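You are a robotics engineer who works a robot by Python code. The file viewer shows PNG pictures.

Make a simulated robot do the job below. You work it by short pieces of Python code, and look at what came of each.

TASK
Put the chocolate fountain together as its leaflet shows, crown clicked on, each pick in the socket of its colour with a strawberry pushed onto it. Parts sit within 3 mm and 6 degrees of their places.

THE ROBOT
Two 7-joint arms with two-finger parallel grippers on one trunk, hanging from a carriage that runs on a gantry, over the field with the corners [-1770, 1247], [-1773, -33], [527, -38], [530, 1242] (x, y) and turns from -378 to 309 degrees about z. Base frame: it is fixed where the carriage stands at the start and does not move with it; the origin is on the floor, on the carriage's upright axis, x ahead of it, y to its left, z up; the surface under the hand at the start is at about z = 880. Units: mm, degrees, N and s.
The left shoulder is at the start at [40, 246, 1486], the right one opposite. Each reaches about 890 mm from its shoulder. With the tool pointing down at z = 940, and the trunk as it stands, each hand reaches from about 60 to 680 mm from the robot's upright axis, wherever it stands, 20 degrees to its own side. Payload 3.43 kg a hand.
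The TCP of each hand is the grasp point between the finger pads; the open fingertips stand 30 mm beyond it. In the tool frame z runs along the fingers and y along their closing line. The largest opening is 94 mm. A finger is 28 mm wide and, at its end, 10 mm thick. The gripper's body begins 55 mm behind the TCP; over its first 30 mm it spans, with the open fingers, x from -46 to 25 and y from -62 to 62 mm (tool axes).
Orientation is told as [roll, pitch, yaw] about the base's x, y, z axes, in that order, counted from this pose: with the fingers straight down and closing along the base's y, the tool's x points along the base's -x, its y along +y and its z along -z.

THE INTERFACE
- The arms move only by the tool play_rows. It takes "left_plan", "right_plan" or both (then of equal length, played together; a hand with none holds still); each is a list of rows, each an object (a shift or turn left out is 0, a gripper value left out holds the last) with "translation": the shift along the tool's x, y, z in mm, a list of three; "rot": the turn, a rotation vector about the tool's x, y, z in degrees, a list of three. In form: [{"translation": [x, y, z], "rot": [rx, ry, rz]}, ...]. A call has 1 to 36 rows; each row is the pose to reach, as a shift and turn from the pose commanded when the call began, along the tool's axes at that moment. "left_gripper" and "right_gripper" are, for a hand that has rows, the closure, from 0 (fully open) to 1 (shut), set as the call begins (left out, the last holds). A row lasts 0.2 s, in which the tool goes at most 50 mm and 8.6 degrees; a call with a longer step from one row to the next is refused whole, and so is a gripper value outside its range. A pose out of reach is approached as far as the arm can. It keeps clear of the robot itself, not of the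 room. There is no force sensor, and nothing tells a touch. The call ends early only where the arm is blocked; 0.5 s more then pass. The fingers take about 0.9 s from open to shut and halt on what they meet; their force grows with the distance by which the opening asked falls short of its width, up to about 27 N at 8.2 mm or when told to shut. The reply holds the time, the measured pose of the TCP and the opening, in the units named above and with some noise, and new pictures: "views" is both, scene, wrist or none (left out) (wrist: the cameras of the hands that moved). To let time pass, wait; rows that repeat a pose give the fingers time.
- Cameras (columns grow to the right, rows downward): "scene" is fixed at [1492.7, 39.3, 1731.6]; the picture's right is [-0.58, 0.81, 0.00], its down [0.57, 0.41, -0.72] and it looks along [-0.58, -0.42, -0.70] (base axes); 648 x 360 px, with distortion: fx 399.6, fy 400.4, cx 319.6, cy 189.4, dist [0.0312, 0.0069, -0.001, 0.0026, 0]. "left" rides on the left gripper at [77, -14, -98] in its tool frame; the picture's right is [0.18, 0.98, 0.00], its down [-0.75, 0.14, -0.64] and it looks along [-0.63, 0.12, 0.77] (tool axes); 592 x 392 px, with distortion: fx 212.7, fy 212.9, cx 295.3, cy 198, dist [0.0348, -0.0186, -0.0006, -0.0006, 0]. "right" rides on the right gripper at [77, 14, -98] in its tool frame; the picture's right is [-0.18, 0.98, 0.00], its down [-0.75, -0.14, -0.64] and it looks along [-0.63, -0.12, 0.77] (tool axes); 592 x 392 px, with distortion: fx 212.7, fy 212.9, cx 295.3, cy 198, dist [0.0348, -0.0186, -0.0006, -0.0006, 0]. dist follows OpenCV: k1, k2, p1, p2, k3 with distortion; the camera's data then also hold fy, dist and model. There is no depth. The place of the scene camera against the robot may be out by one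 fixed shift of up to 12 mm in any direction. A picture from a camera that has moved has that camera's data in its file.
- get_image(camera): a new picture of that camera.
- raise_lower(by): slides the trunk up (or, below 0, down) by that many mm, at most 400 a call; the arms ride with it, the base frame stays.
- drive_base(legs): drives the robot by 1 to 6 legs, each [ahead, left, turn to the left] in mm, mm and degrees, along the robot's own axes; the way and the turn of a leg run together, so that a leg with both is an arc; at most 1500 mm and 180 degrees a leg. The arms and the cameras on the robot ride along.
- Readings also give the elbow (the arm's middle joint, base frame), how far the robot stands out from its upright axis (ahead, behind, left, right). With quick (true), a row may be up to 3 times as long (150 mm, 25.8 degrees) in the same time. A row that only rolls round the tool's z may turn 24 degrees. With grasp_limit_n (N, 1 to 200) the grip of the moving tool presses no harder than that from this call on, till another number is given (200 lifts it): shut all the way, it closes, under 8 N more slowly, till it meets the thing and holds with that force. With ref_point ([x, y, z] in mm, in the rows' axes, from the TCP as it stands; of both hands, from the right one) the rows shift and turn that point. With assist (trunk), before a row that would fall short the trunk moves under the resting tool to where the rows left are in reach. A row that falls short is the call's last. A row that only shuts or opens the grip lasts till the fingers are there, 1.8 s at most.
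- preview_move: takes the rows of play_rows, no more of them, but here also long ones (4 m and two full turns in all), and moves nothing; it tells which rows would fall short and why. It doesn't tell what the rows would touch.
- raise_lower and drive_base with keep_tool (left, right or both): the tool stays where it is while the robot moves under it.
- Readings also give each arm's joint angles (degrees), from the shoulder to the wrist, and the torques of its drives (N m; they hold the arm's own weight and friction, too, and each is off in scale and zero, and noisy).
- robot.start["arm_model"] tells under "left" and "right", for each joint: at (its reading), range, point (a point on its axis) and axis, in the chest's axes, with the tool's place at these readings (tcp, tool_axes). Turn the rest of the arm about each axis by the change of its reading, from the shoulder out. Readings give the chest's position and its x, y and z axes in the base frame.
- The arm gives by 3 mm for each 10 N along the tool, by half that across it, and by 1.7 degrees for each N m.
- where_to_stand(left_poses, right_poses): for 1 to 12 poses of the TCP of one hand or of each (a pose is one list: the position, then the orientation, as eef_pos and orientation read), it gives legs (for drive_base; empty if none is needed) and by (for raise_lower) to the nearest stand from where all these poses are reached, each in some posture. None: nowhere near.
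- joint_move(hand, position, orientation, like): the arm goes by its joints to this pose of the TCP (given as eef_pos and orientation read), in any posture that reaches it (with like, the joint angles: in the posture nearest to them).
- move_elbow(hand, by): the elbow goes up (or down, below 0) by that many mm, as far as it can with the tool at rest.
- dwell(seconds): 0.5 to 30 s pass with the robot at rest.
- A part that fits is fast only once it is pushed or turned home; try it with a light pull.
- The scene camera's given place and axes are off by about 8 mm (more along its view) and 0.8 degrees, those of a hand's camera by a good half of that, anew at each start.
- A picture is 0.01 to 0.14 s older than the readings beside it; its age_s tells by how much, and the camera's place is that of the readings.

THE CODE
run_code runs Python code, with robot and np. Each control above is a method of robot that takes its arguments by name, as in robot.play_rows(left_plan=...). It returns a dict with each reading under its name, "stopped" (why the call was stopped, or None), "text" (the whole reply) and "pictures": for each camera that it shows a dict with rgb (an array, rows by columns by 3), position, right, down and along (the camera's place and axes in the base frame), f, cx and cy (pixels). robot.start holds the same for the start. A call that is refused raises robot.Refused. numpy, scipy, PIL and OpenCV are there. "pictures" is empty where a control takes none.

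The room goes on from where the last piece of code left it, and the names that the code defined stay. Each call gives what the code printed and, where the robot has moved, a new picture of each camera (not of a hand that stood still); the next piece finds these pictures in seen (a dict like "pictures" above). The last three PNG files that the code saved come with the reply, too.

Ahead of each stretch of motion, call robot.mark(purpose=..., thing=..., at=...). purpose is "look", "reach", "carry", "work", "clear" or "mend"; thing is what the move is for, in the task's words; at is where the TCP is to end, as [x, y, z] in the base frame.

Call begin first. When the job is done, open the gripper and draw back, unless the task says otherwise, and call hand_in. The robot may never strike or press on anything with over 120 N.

Request:
begin()

```text
The code runs in /workdir/runs/start0.
time_s: 0.0
left_eef_pos: [539.6, -39.0, 1141.2]
left_orientation: [0.0, 0.0, 0.1]
left_finger_gap: 93.9
left_joint angles: [34.6, -15.0, -31.5, 73.2, 18.6, -111.0, 16.6]
left_joint torques: [25.15, -8.72, 0.6, 9.76, 0.34, -0.11, 0.35]
left_elbow: [245.9, 137.4, 1237.1]
right_eef_pos: [395.2, -402.3, 1217.8]
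right_orientation: [-0.1, 0.1, 0.0]
right_finger_gap: 93.9
right_joint angles: [-33.1, 126.6, 12.0, 119.6, -52.6, 13.9, 139.1]
right_joint torques: [14.64, 9.39, 7.5, -2.54, 0.12, 0.04, -0.04]
right_elbow: [176.1, -514.5, 1642.5]
trunk travel left (down, up): [-639.0, 142.0]
robot x, y, heading: [0.2, 1.2, 0.1]
stands out: [588.0, 94.0, 316.0, 599.0]
chest position: [0.6, 0.6, 1485.4]
chest axes: [[1.0, 0.0, 0.0], [0.0, 1.0, 0.0], [0.0, 0.0, 1.0]]
at 0 s; pictures: scene, right, left
```

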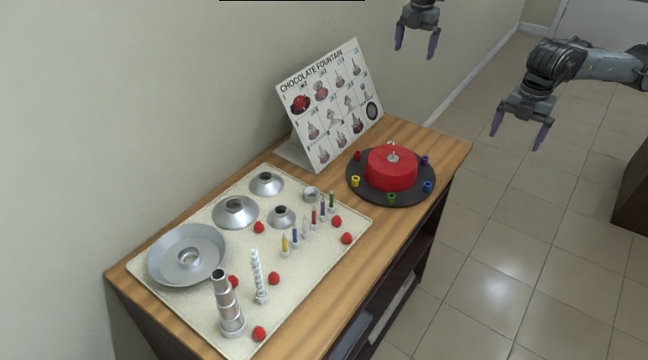

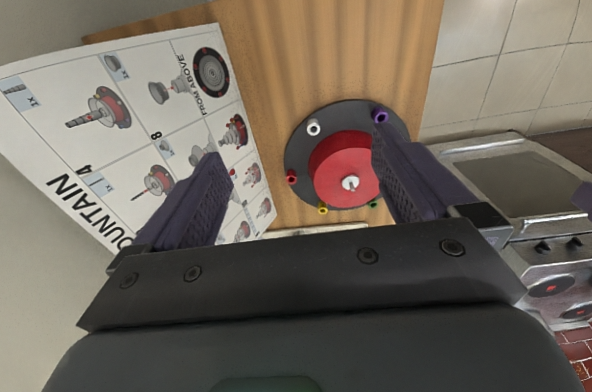

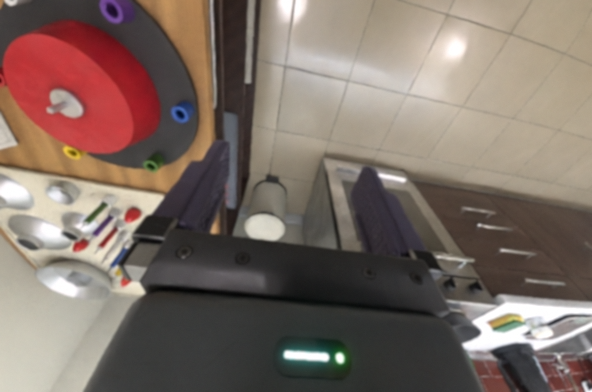

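```python
import numpy as np, cv2, json
from PIL import Image
S=robot.start
print(S.keys())
print(S['text'] if 'text' in S else '')
for k,v in S['pictures'].items():
    print(k,{a:(b if a!='rgb' else b.shape) for a,b in v.items()})
print(json.dumps(S['arm_model'],default=str))
def up(img,box,s,fn):
    x0,y0,x1,y1=box
    c=img[y0:y1,x0:x1]
    c=cv2.resize(c,None,fx=s,fy=s,interpolation=cv2.INTER_CUBIC)
    Image.fromarray(c).save(fn)
P=S['pictures']
up(P['scene']['rgb'],(260,25,450,215),6,'a.png')
up(P['scene']['rgb'],(110,150,390,360),5,'b.png')
up(P['right']['rgb'],(0,0,300,270),4,'c.png')
```

```text
dict_keys(['stopped', 'text', 'time_s', 'left_eef_pos', 'left_orientation', 'left_finger_gap', 'left_joint angles', 'left_joint torques', 'left_elbow', 'right_eef_pos', 'right_orientation', 'right_finger_gap', 'right_joint angles', 'right_joint torques', 'right_elbow', 'trunk travel left (down, up)', 'robot x, y, heading', 'stands out', 'chest position', 'chest axes', 'pictures', 'arm_model'])
time_s: 0.0
left_eef_pos: [539.6, -39.0, 1141.2]
left_orientation: [0.0, 0.0, 0.1]
left_finger_gap: 93.9
left_joint angles: [34.6, -15.0, -31.5, 73.2, 18.6, -111.0, 16.6]
left_joint torques: [25.15, -8.72, 0.6, 9.76, 0.34, -0.11, 0.35]
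left_elbow: [245.9, 137.4, 1237.1]
right_eef_pos: [395.2, -402.3, 1217.8]
right_orientation: [-0.1, 0.1, 0.0]
right_finger_gap: 93.9
right_joint angles: [-33.1, 126.6, 12.0, 119.6, -52.6, 13.9, 139.1]
right_joint torques: [14.64, 9.39, 7.5, -2.54, 0.12, 0.04, -0.04]
right_elbow: [176.1, -514.5, 1642.5]
trunk travel left (down, up): [-639.0, 142.0]
robot x, y, heading: [0.2, 1.2, 0.1]
stands out: [588.0, 94.0, 316.0, 599.0]
chest position: [0.6, 0.6, 1485.4]
chest axes: [[1.0, 0.0, 0.0], [0.0, 1.0, 0.0], [0.0, 0.0, 1.0]]
scene {'position': array([1492.7,   39.3, 1731.6]), 'right': array([-0.5807,  0.8141,  0.    ]), 'down': array([ 0.5677,  0.405 , -0.7167]), 'along': array([-0.5835, -0.4162, -0.6973]), 'f': 399.6, 'cx': 319.6, 'cy': 189.4, 'fy': 400.4, 'dist': array([ 0.0312,  0.0069, -0.001 ,  0.0026,  0.    ]), 'model': 'radial', 'age_s': 0.038, 'rgb': (360, 648, 3)}
right {'position': array([ 318.7, -389.5, 1315.1]), 'right': array([0.1852, 0.9827, 0.0012]), 'down': array([ 0.7532, -0.1427,  0.6422]), 'along': array([ 0.6312, -0.118 , -0.7665]), 'f': 212.7, 'cx': 295.3, 'cy': 198.0, 'fy': 212.9, 'dist': array([ 0.0348, -0.0186, -0.0006, -0.0006,  0.    ]), 'model': 'radial', 'age_s': 0.034, 'rgb': (392, 592, 3)}
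left {'position': array([ 463.5,  -54.4, 1238.3]), 'right': array([-1.832e-01,  9.831e-01, -9.000e-04]), 'down': array([0.7541, 0.1411, 0.6415]), 'along': array([ 0.6308,  0.1168, -0.7671]), 'f': 212.7, 'cx': 295.3, 'cy': 198.0, 'fy': 212.9, 'dist': array([ 0.0348, -0.0186, -0.0006, -0.0006,  0.    ]), 'model': 'radial', 'age_s': 0.045, 'rgb': (392, 592, 3)}
{"left": {"at": [34.63, -15.04, -31.49, 73.18, 18.62, -111.05, 16.55], "range": [[-66.0, 170.0], [-23.0, 147.0], [-147.0, 147.0], [2.0, 144.0], [-84.0, 84.0], [-115.0, 115.0], [-172.0, 172.0]], "point": [[40.0, 173.2, 0.0], [40.0, 246.2, 0.0], [95.8, 219.8, -80.8], [245.5, 142.5, -250.6], [470.4, -18.6, -183.3], [540.3, -39.4, -155.2], [540.3, -39.4, -210.2]], "axis": [[0.0, -1.0, 0.0], [0.8229, 0.0, 0.5682], [-0.5488, 0.2595, 0.7947], [-0.5556, -0.8235, -0.1147], [-0.3446, 0.1024, 0.9332], [-0.2848, -0.9586, 0.0], [-0.0003, 0.0001, 1.0]], "slides": [false, false, false, false, false, false, false], "tcp": [540.4, -39.4, -345.2], "tool_axes": [[-1.0, -0.0001, -0.0003], [-0.0001, 1.0, -0.0001], [0.0003, -0.0001, -1.0]]}, "right": {"at": [-33.1, 126.61, 12.03, 119.62, -52.62, 13.85, 139.09], "range": [[-66.0, 170.0], [-23.0, 147.0], [-147.0, 147.0], [2.0, 144.0], [-84.0, 84.0], [-115.0, 115.0], [-172.0, 172.0]], "point": [[40.0, -173.2, 0.0], [40.0, -246.2, 0.0], [73.1, -327.8, 50.8], [178.8, -514.2, 157.0], [380.3, -391.2, -2.4], [394.4, -403.5, -78.3], [394.4, -403.5, -133.3]], "axis": [[0.0, -1.0, 0.0], [-0.8377, 0.0, 0.5461], [0.3257, -0.8027, 0.4996], [0.2541, 0.5833, 0.7715], [0.7333, -0.6363, 0.2396], [0.6554, 0.7553, -0.0001], [0.0001, -0.0002, -1.0]], "slides": [false, false, false, false, false, false, false], "tcp": [394.4, -403.5, -268.3], "tool_axes": [[-1.0, 0.0006, -0.0001], [0.0006, 1.0, -0.0002], [0.0001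, -0.0002, -1.0]]}}
at 0 s; pictures: a.png, b.png, c.png
```

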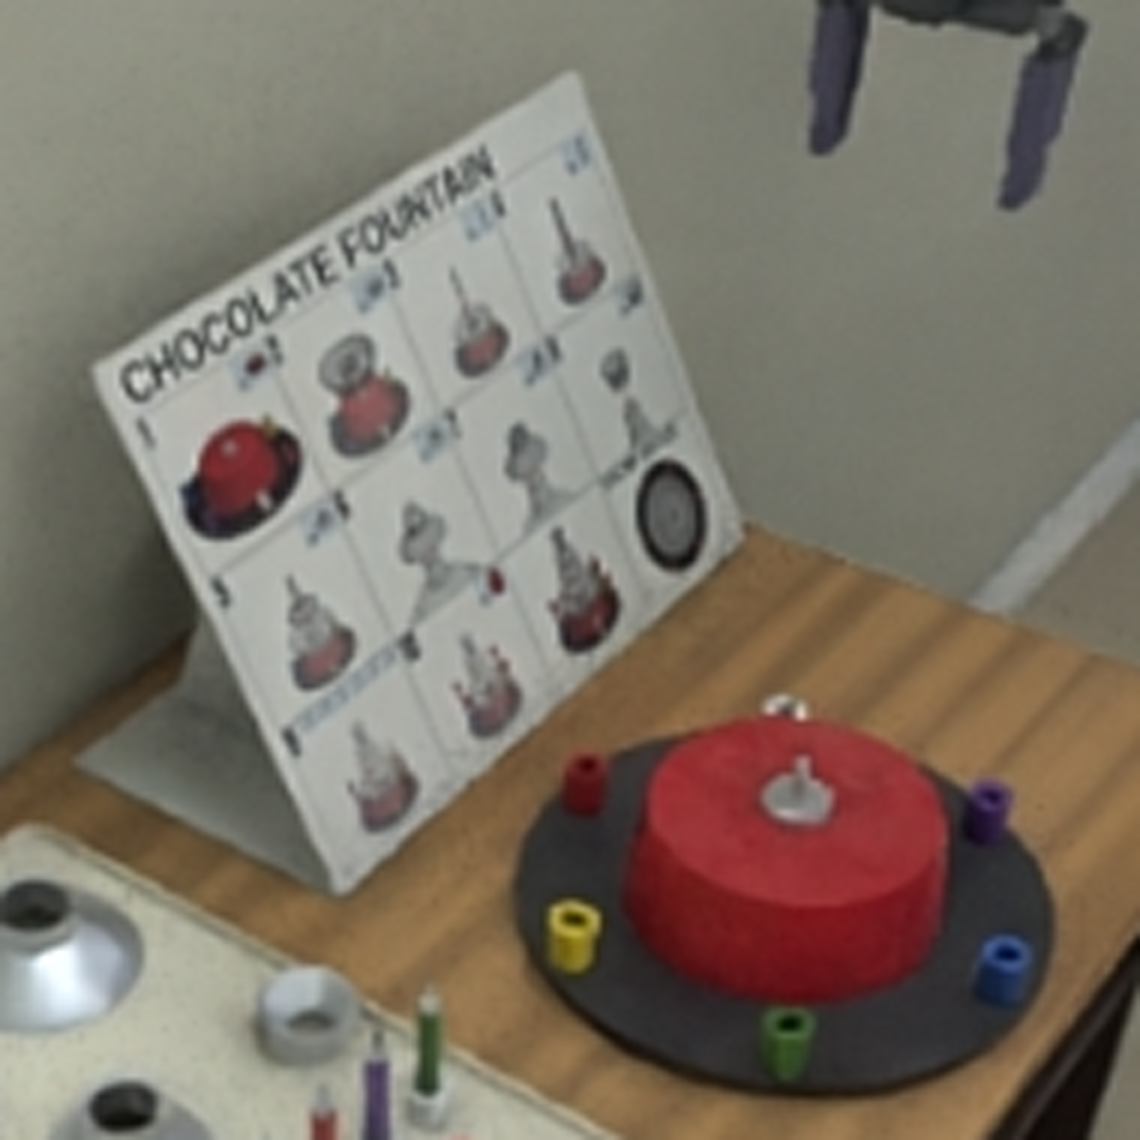

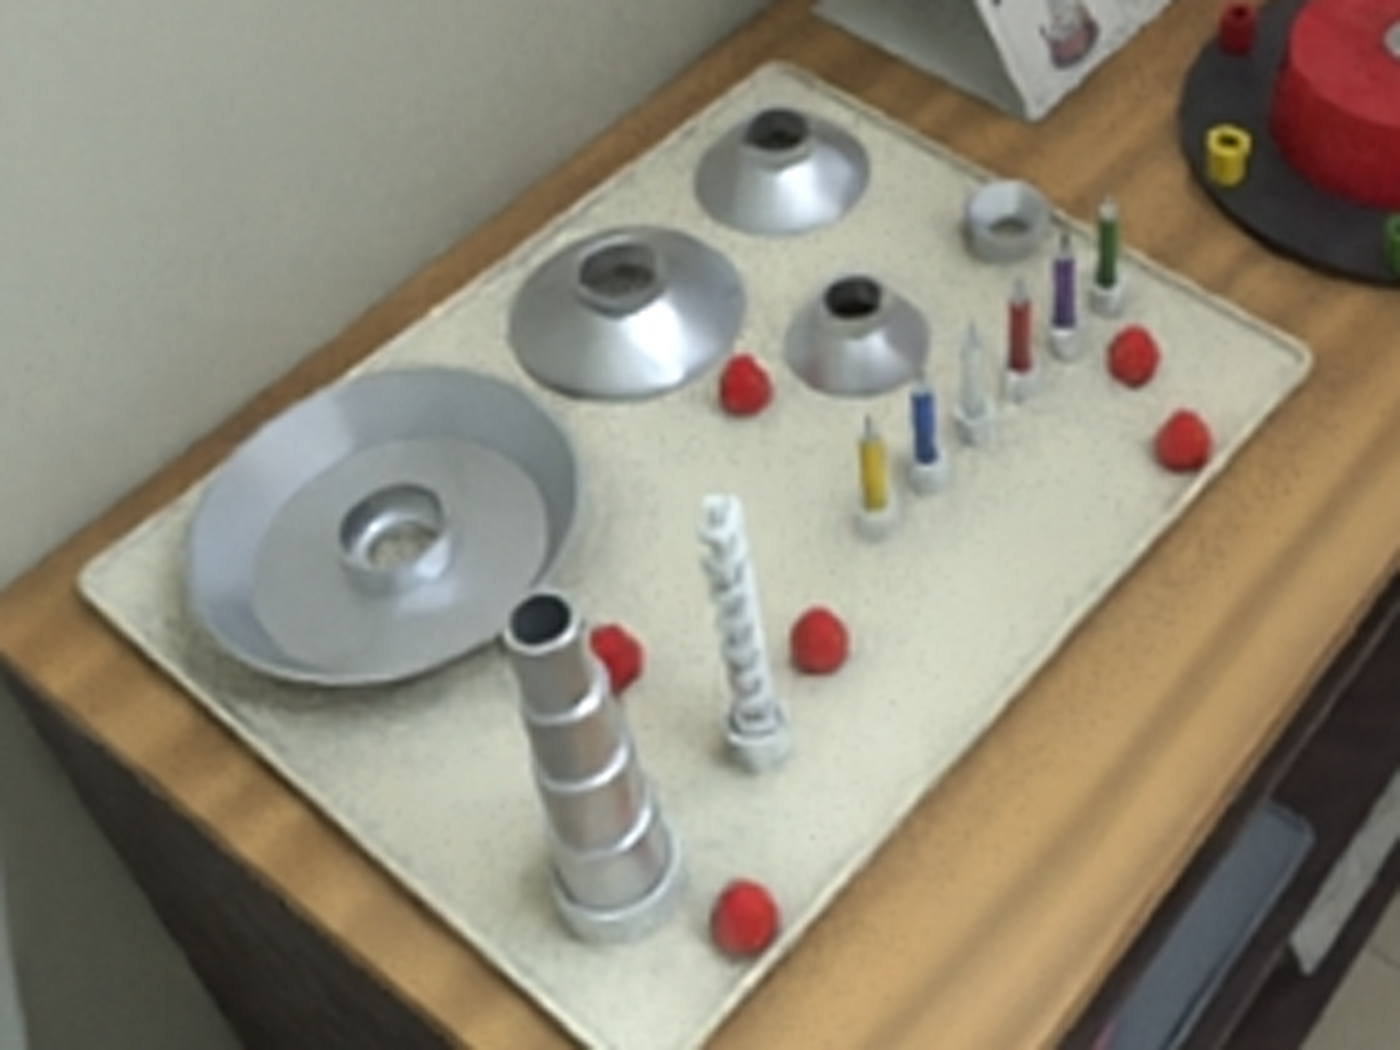

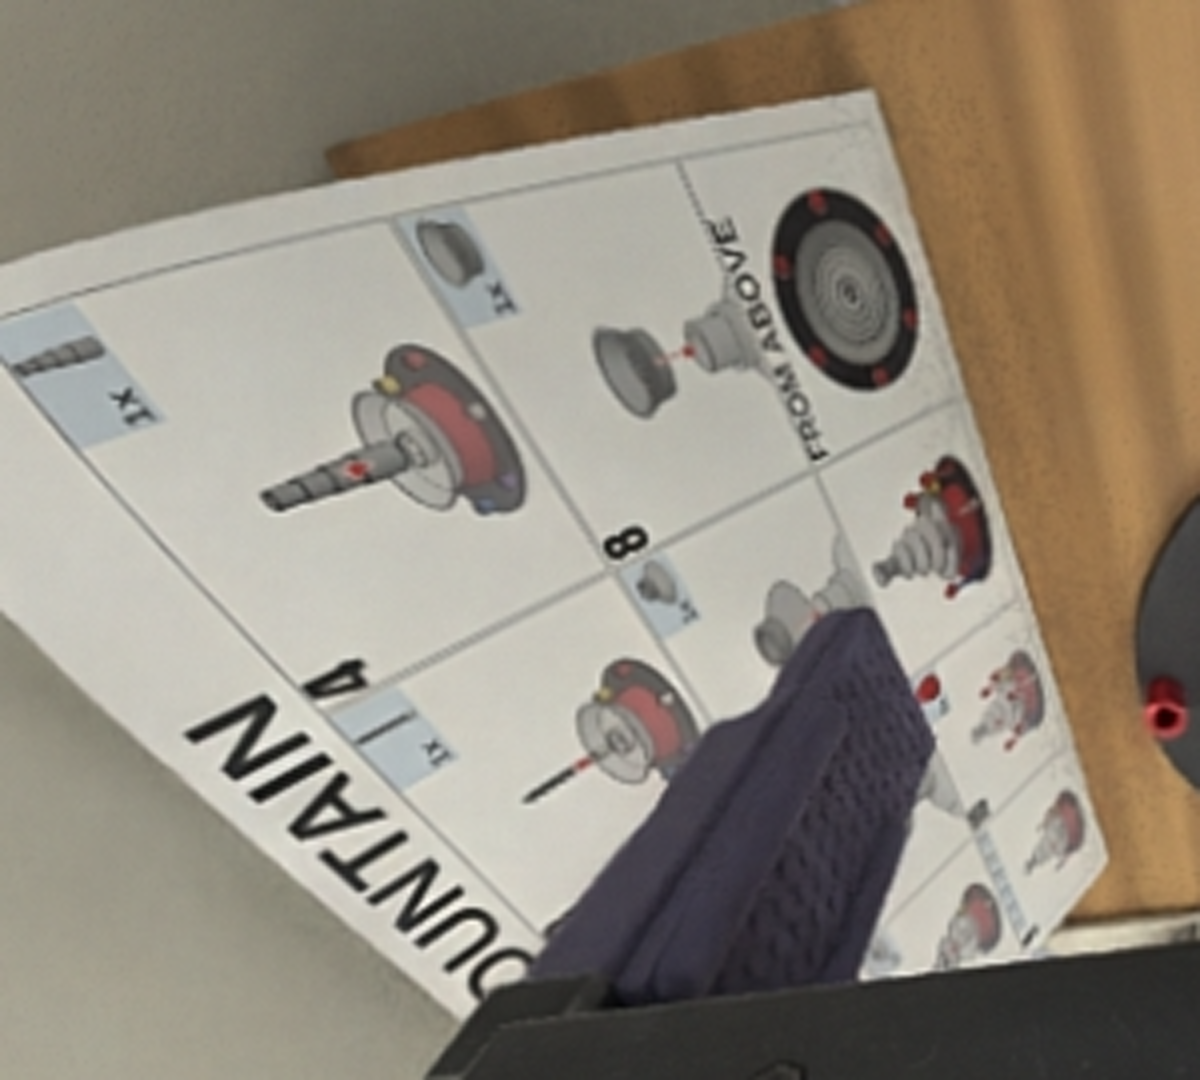

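```python
from scipy.spatial.transform import Rotation as Rot
def K(c): return np.array([[c['f'],0,c['cx']],[0,c['fy'],c['cy']],[0,0,1.]])
def Rc(c): 
    M=np.array([c['right'],c['down'],c['along']],float)
    U,_,Vt=np.linalg.svd(M); return U@Vt
def ray(c,uv):
    p=cv2.undistortPoints(np.array(uv,float).reshape(-1,1,2),K(c),np.array(c['dist'],float)).reshape(-1,2)
    d=np.c_[p,np.ones(len(p))]@Rc(c)
    return d/np.linalg.norm(d,axis=1,keepdims=True)
def bp(c,uv,z):
    d=ray(c,uv); o=np.array(c['position'],float)
    t=(z-o[2])/d[:,2]
    r=o+d*t[:,None]
    return r[0] if len(r)==1 else r
def proj(c,X):
    X=np.array(X,float).reshape(-1,3)
    Xc=(X-np.array(c['position'],float))@Rc(c).T
    uv,_=cv2.projectPoints(Xc,np.zeros(3),np.zeros(3),K(c),np.array(c['dist'],float))
    uv=uv.reshape(-1,2)
    return uv[0] if len(uv)==1 else uv
def tri(obs):
    A=np.zeros((3,3));b=np.zeros(3)
    for c,uv in obs:
        d=ray(c,uv)[0];o=np.array(c['position'],float);M=np.eye(3)-np.outer(d,d);A+=M;b+=M@o
    X=np.linalg.solve(A,b)
    return X,[np.round(proj(c,X)-np.array(uv),1) for c,uv in obs]
def grab(cam,n=6):
    L=[robot.get_image(camera=cam)['pictures'][cam] for i in range(n)]
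    c=dict(L[-1]); c['rgb']=np.mean([l['rgb'].astype(float) for l in L],0).round().astype(np.uint8)
    for k in ['position','right','down','along']:
        c[k]=np.mean([l[k] for l in L],0)
    return c
r=robot.get_image(camera='scene'); print(r.keys(), r['text'])
C0={k:grab(k,10) for k in ['scene','left','right']}
for k in C0: print(k,C0[k]['position'])
up(C0['scene']['rgb'],(270,30,395,180),9,'a.png')
up(C0['left']['rgb'],(0,0,230,310),5,'b.png')
up(C0['right']['rgb'],(260,80,430,250),7,'c.png')
sc=C0['scene']
for n,uv in dict(base=(391,180),bowl=(188,260),big=(235,212),mid=(266,185),small=(281,217),crown=(311,197),tower=(233,327),auger=(262,300),pickY=(285,254),pickG=(331,210),leafA=(317,173),leafB=(384,113),tblA=(104,273),tblB=(472,145)).items():
    print(n,bp(sc,uv,880).round())
```

```text
dict_keys(['stopped', 'text', 'taken', 'pictures']) taken
scene [1492.7   39.3 1731.6]
left [ 463.5  -54.4 1238.3]
right [ 318.7 -389.5 1315.1]
base [ 616. -312.  880.]
bowl [1190. -594.  880.]
big [ 998. -614.  880.]
mid [ 861. -615.  880.]
small [ 936. -493.  880.]
crown [ 822. -471.  880.]
tower [1255. -370.  880.]
auger [1166. -362.  880.]
pickY [1030. -402.  880.]
pickG [ 831. -392.  880.]
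leafA [ 724. -519.  880.]
leafB [ 302. -511.  880.]
tblA [1337. -734.  880.]
tblB [ 301. -171.  880.]
at 0 s; pictures: a.png, b.png, c.png
```

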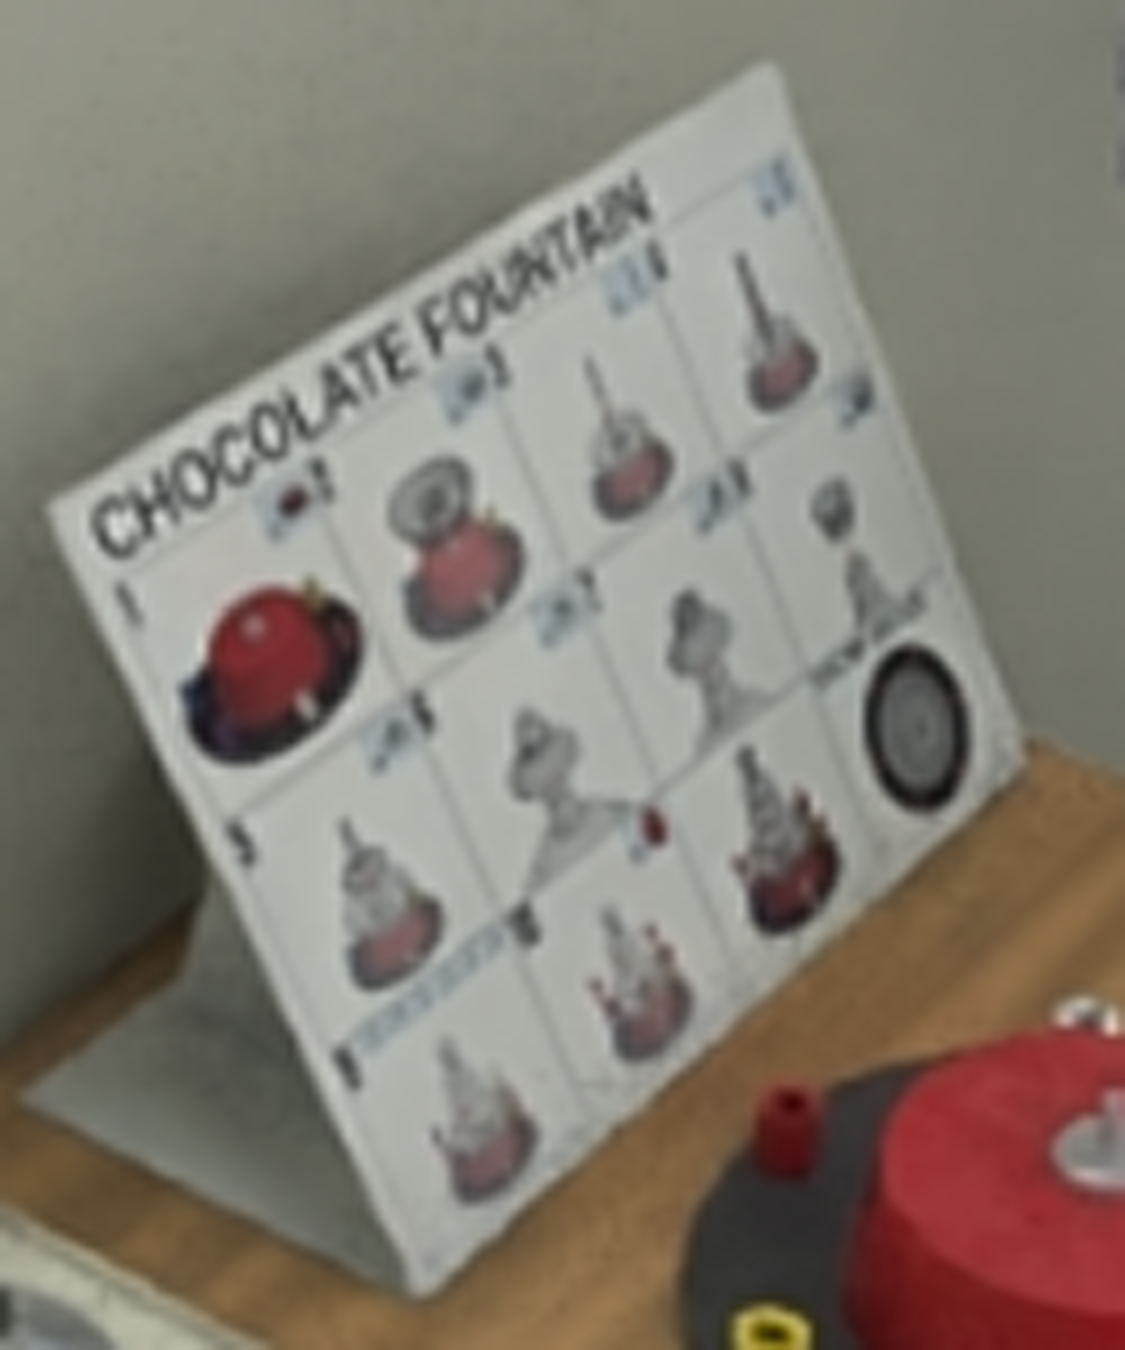

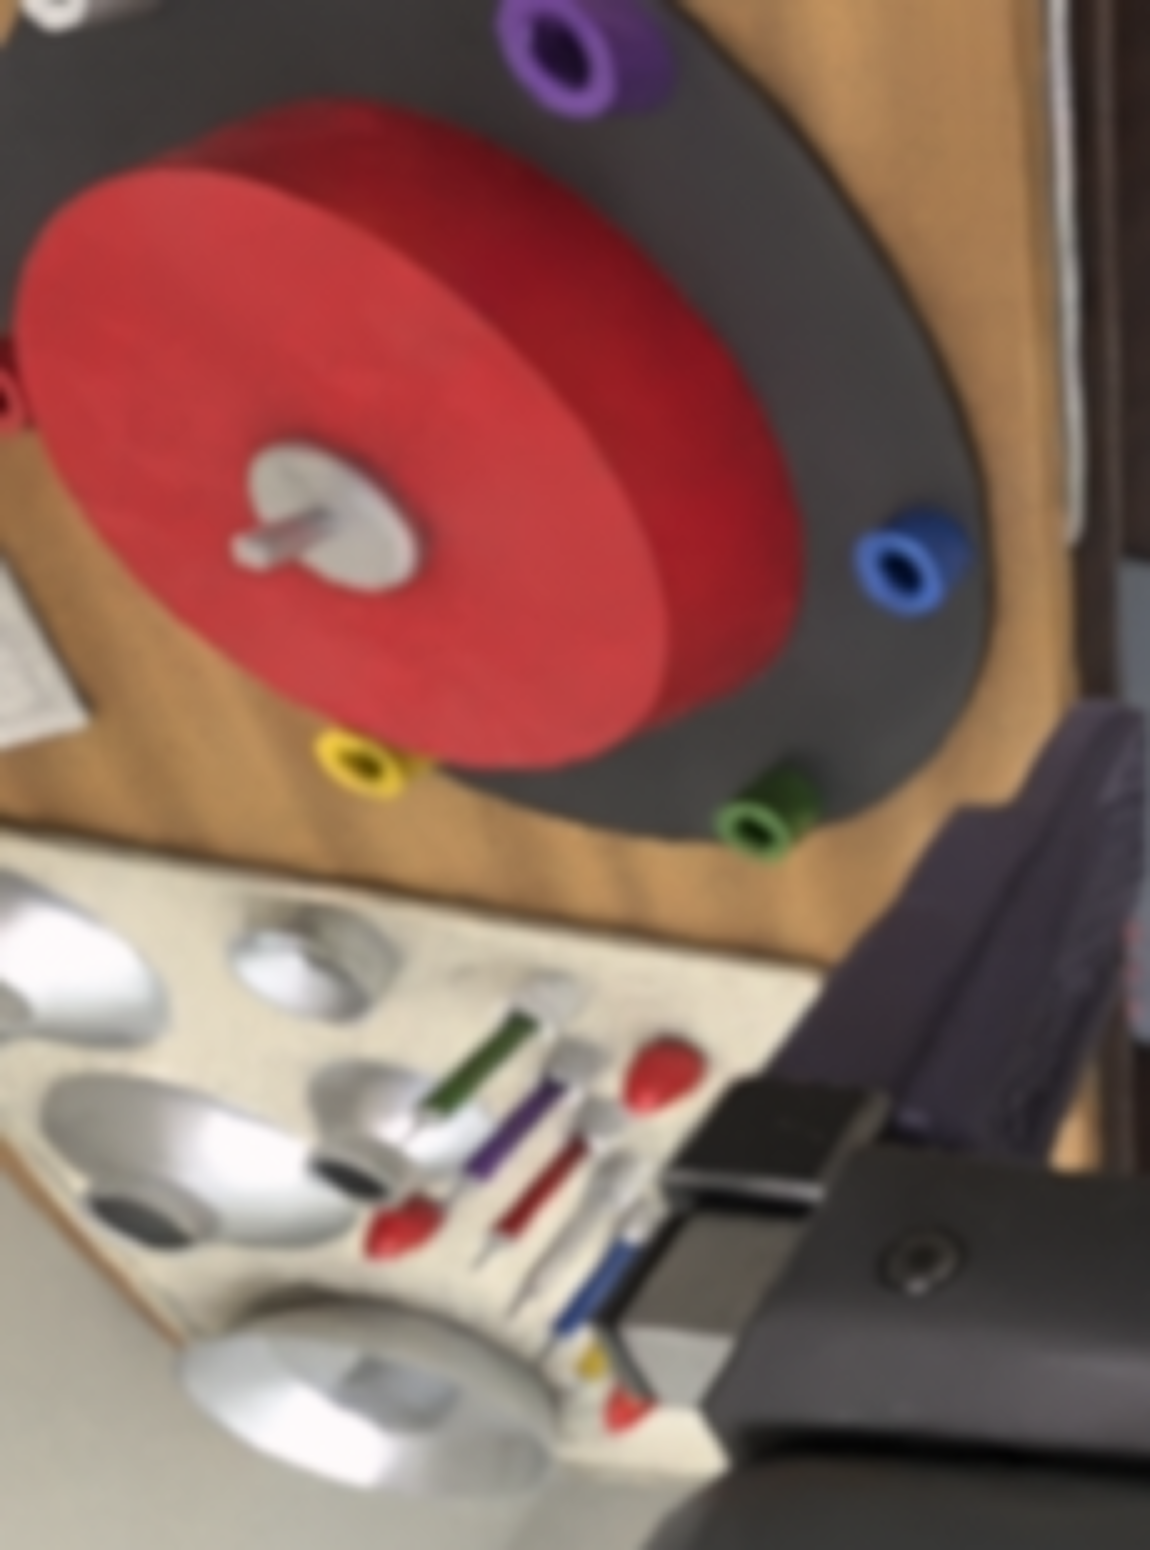

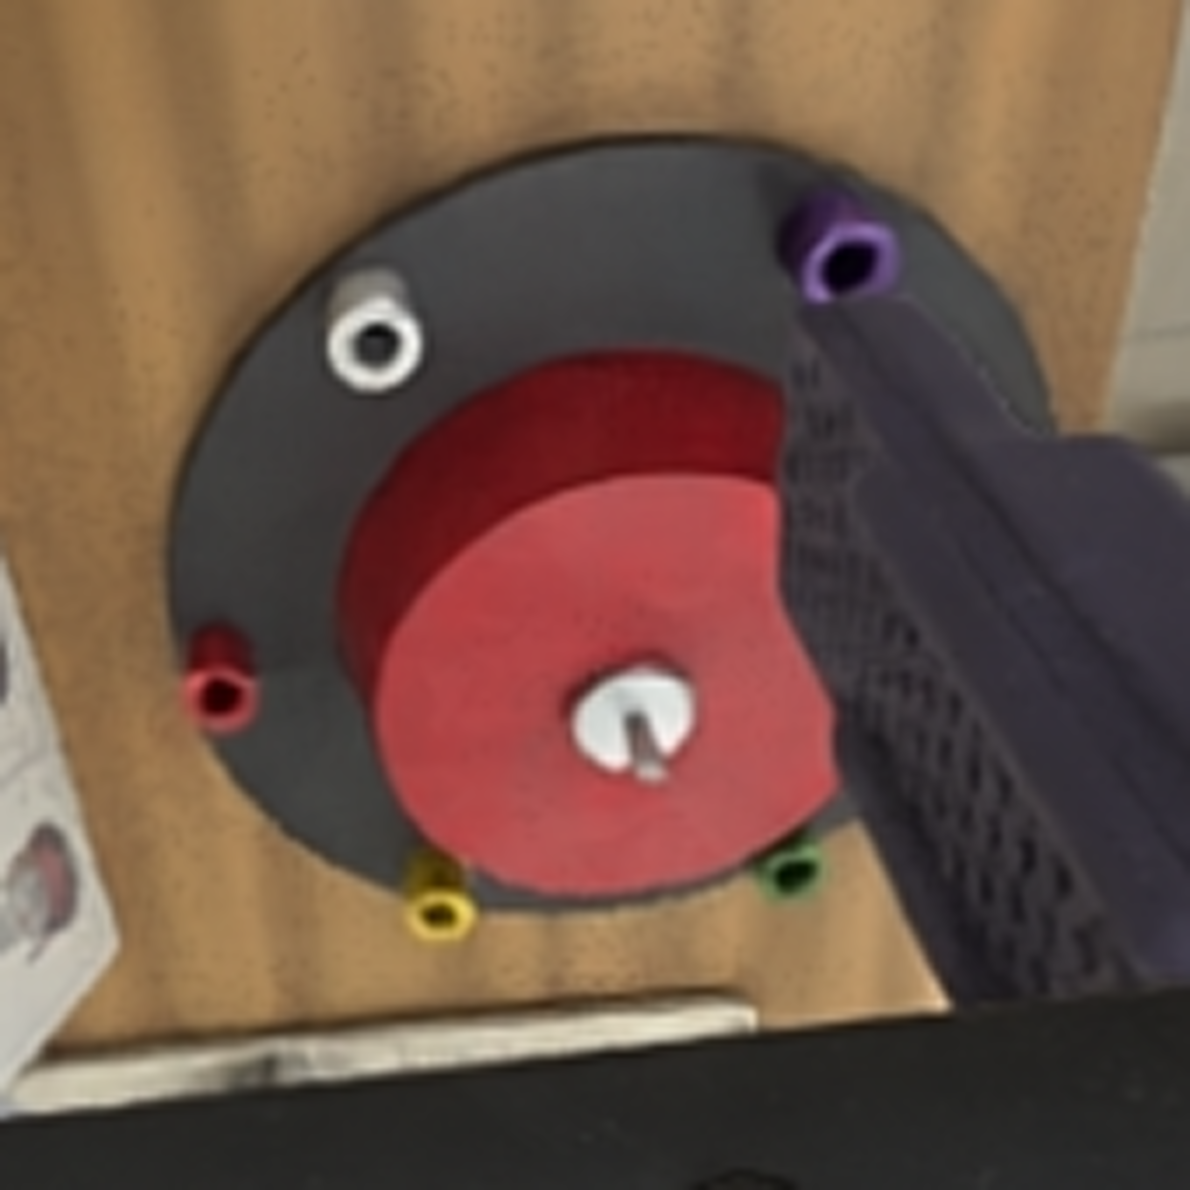

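```python
def un(p,org,s): return np.array([(p[0]+.5)/s-.5+org[0],(p[1]+.5)/s-.5+org[1]])
so={k:un(v,(260,25),6) for k,v in dict(red=(588,765),yellow=(573,917),green=(790,1022),blue=(1008,952),purple=(991,797),white=(787,708),pin=(802,762),hub=(797,798)).items()}
ro={k:un(v,(260,80),7) for k,v in dict(white=(376,343),purple=(847,265),red=(220,692),yellow=(440,914),green=(792,872),pin=(651,771),hub=(634,718)).items()}
lo={k:un(v,(0,0),5) for k,v in dict(purple=(557,50),blue=(900,568),green=(753,828),yellow=(362,763),pin=(252,550),hub=(334,516)).items()}
for k in so:
    obs=[(C0['scene'],so[k])]
    if k in ro: obs.append((C0['right'],ro[k]))
    if k in lo: obs.append((C0['left'],lo[k]))
    X,e=tri(obs); print(k,X.round(1),e)
    if len(obs)==3: X,e=tri(obs[1:]); print('   hands only',X.round(1),e)
AM=S['arm_model']
def fk(h,q,full=False):
    m=AM[h]; R=np.eye(3); t=np.zeros(3); pts=[]; axs=[]
    for i in range(7):
        p=np.array(m['point'][i]); a=np.array(m['axis'][i]); a=a/np.linalg.norm(a)
        pts.append(R@p+t); axs.append(R@a)
        Ri=Rot.from_rotvec(a*np.radians(q[i]-m['at'][i])).as_matrix()
        t=t+R@(p-Ri@p); R=R@Ri
    tcp=R@np.array(m['tcp'])+t; T=R@np.array(m['tool_axes']).T
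    return (tcp,T,np.array(pts),np.array(axs)) if full else (tcp,T)
print(fk('right',[0,0,0,2,0,0,0],True)); print(fk('left',[0,0,0,2,0,0,0],True))
R0=np.diag([-1.,1,-1])
def ori2R(o): return Rot.from_euler('xyz',o,degrees=True).as_matrix()@R0
def R2ori(R): return Rot.from_matrix(R@R0.T).as_euler('xyz',degrees=True)
for h in ['left','right']:
    for nm,p in dict(bowl=[1190,-594,930],tower=[1255,-370,1060],base=[616,-312,1000],top=[616,-312,1350]).items():
        print(h,nm,robot.where_to_stand(**{h+'_poses':[p+[0,0,-40]]})['text'])
```

```text
red [ 592.4 -450.9  910.5] [array([0.1, 0. ]), array([-0.1,  0. ])]
yellow [ 703.1 -390.7  912.6] [array([0.3, 0.3]), array([-0.3, -0.1]), array([-0.6,  0.3])]
   hands only [ 703.  -389.9  912.5] [array([ 0. , -0.2]), array([-0.1,  0.3])]
green [ 705.  -266.2  913.5] [array([ 0.6, -0.2]), array([-1., -0.]), array([0.8, 0.6])]
   hands only [ 701.4 -264.9  917.4] [array([ 0. , -0.1]), array([-0.1,  0.1])]
blue [ 601.3 -202.9  914. ] [array([0., 0.]), array([-0., -0.])]
purple [ 492.  -260.9  911.7] [array([ 0.4, -0.1]), array([-1.3,  2.4]), array([ 1. , -3.2])]
   hands only [ 491.4 -260.1  913.1] [array([-0.6,  2.3]), array([ 0.8, -3.8])]
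white [ 485.9 -386.   910.8] [array([0.3, 0.1]), array([-0.5,  0.3])]
pin [ 599.3 -325.5  975.1] [array([0.4, 0.1]), array([-0.6,  0.3]), array([-0., -0.])]
   hands only [ 598.6 -324.5  975.8] [array([-0. ,  0.2]), array([ 0.1, -0.2])]
hub [ 598.4 -325.3  950.9] [array([0.4, 0.2]), array([-0.4,  0.4]), array([-0.5, -0.4])]
   hands only [ 598.2 -324.5  950.9] [array([-0. ,  0.3]), array([ 0.1, -0.4])]
(array([  59.24814221, -246.1843715 , -890.82062945]), array([[-9.99388023e-01, -9.97800931e-05,  3.49849641e-02],
       [-9.80290223e-05,  1.00000019e+00,  5.12561907e-05],
       [-3.49848547e-02,  4.77346178e-05, -9.99387862e-01]]), array([[  40.        , -173.2       ,    0.        ],
       [  40.        , -246.2       ,    0.        ],
       [  39.98511767, -246.20680501, -101.66026624],
       [  71.23325653, -246.2821638 , -338.76665194],
       [  49.85004229, -246.26299573, -622.81307029],
       [  52.60315347, -246.21639735, -700.93687081],
       [  54.53868291, -246.21828166, -755.90280319]]), array([[ 0.00000000e+00, -1.00000000e+00,  0.00000000e+00],
       [-1.00000000e+00,  0.00000000e+00,  8.57854833e-06],
       [-1.24845464e-06, -2.78159531e-05, -1.00000000e+00],
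       [-3.51534772e-05, -9.99999999e-01,  4.09558269e-05],
       [-9.99388444e-01,  4.56032522e-06, -3.49676720e-02],
       [ 1.42606351e-05, -9.99999998e-01, -6.52770440e-05],
       [ 3.49849632e-02,  5.12561895e-05, -9.99387837e-01]]))
(array([  59.37657996,  246.18887361, -890.73705793]), array([[-9.99391493e-01,  9.50083698e-05,  3.48817049e-02],
       [ 9.55143871e-05,  1.00000001e+00,  1.19506708e-05],
       [-3.48817136e-02,  1.53040373e-05, -9.99391498e-01]]), array([[  40.        ,  173.2       ,    0.        ],
       [  40.        ,  246.2       ,    0.        ],
       [  39.99748471,  246.18531067, -101.68205239],
       [  71.27698954,  246.21087105, -338.82971087],
       [  49.97551282,  246.20215108, -622.74652442],
       [  52.70696165,  246.17253913, -700.85413167],
       [  54.6080828 ,  246.1737719 , -755.82126491]]), array([[ 0.00000000e+00, -1.00000000e+00,  0.00000000e+00],
       [ 9.99999995e-01,  0.00000000e+00, -9.61353102e-05],
       [ 3.71578296e-05, -2.46280789e-06,  9.99999999e-01],
       [-2.58281226e-05, -9.99999998e-01,  6.04759655e-05],
       [ 9.99391529e-01, -1.19018438e-04,  3.48791968e-02],
       [-1.36713315e-04, -9.99999990e-01, -2.71558583e-05],
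       [-3.48817032e-02, -1.19506702e-05,  9.99391448e-01]]))
left bowl legs: None
by: None
left tower legs: [[526.8, 0.5, 0.0], [0.0, 0.0, -90.0]]
by: -200.0
left base legs: [[77.2, -33.8, 0.0], [0.0, 0.0, -60.0]]
by: 0.0
left top legs: [[152.2, -33.9, 0.0], [0.0, 0.0, -30.0]]
by: 0.0
right bowl legs: [[526.8, 0.5, 0.0], [0.0, 0.0, 30.0]]
by: -300.0
right tower legs: [[526.8, 0.5, 0.0], [0.0, 0.0, 60.0]]
by: -200.0
right base legs: [[75.0, 0.0, 0.0]]
by: -100.0
right top legs: [[75.0, 0.0, 0.0]]
by: 0.0
at 0 s; pictures: scene
```

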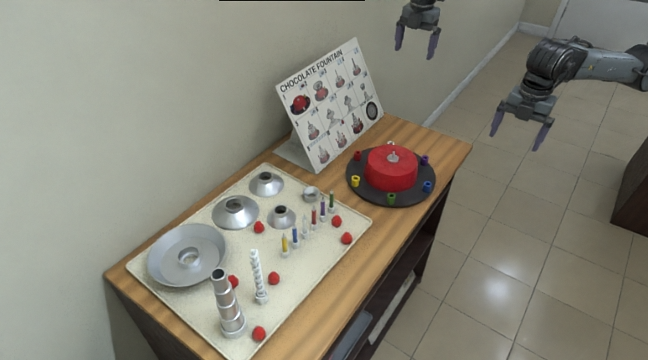

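```python
def circ(c,r,n=72,R=None):
    a=np.linspace(0,2*np.pi,n); p=np.c_[r*np.cos(a),r*np.sin(a),0*a]
    if R is not None: p=p@R.T
    return p+np.array(c,float)
def view(c,box,s,fn,curves=(),pts=(),grid=0,gamma=1.0):
    x0,y0,x1,y1=[int(v) for v in box]
    H,W=c['rgb'].shape[:2]; x0=max(x0,0);y0=max(y0,0);x1=min(x1,W);y1=min(y1,H)
    im=cv2.resize(c['rgb'][y0:y1,x0:x1],None,fx=s,fy=s,interpolation=cv2.INTER_CUBIC)
    if gamma!=1: im=(255*(im/255.)**gamma).astype(np.uint8)
    im=np.ascontiguousarray(im)
    f=lambda uv:((np.array(uv).reshape(-1,2)-[x0,y0]+.5)*s-.5)
    for cv in curves:
        q=f(proj(c,cv))
        for p in q:
            if np.all(np.abs(p)<1e4): cv2.circle(im,(int(round(p[0])),int(round(p[1]))),1,(0,255,0),-1)
    for X in pts:
        p=f(proj(c,X))[0]
        if np.all(np.abs(p)<1e4): cv2.drawMarker(im,(int(round(p[0])),int(round(p[1]))),(255,0,255),cv2.MARKER_CROSS,12,1)
    if grid:
        for x in range((x0//grid+1)*grid,x1,grid):
            u=int(f([x,0])[0,0]); cv2.line(im,(u,0),(u,8),(255,255,0),1); cv2.putText(im,str(x),(u-12,20),0,.4,(255,255,0),1)
        for y in range((y0//grid+1)*grid,y1,grid):
            v=int(f([0,y])[0,1]); cv2.line(im,(0,v),(8,v),(255,255,0),1); cv2.putText(im,str(y),(10,v+4),0,.4,(255,255,0),1)
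    if fn: Image.fromarray(im).save(fn)
    return im
sc=grab('scene',20); C0['scene']=sc
view(sc,(135,160,300,295),8,'a.png')
view(sc,(195,235,295,350),10,'b.png')
view(sc,(255,175,365,265),11,'c.png')
```

```text
at 0 s; pictures: a.png, b.png, c.png
```

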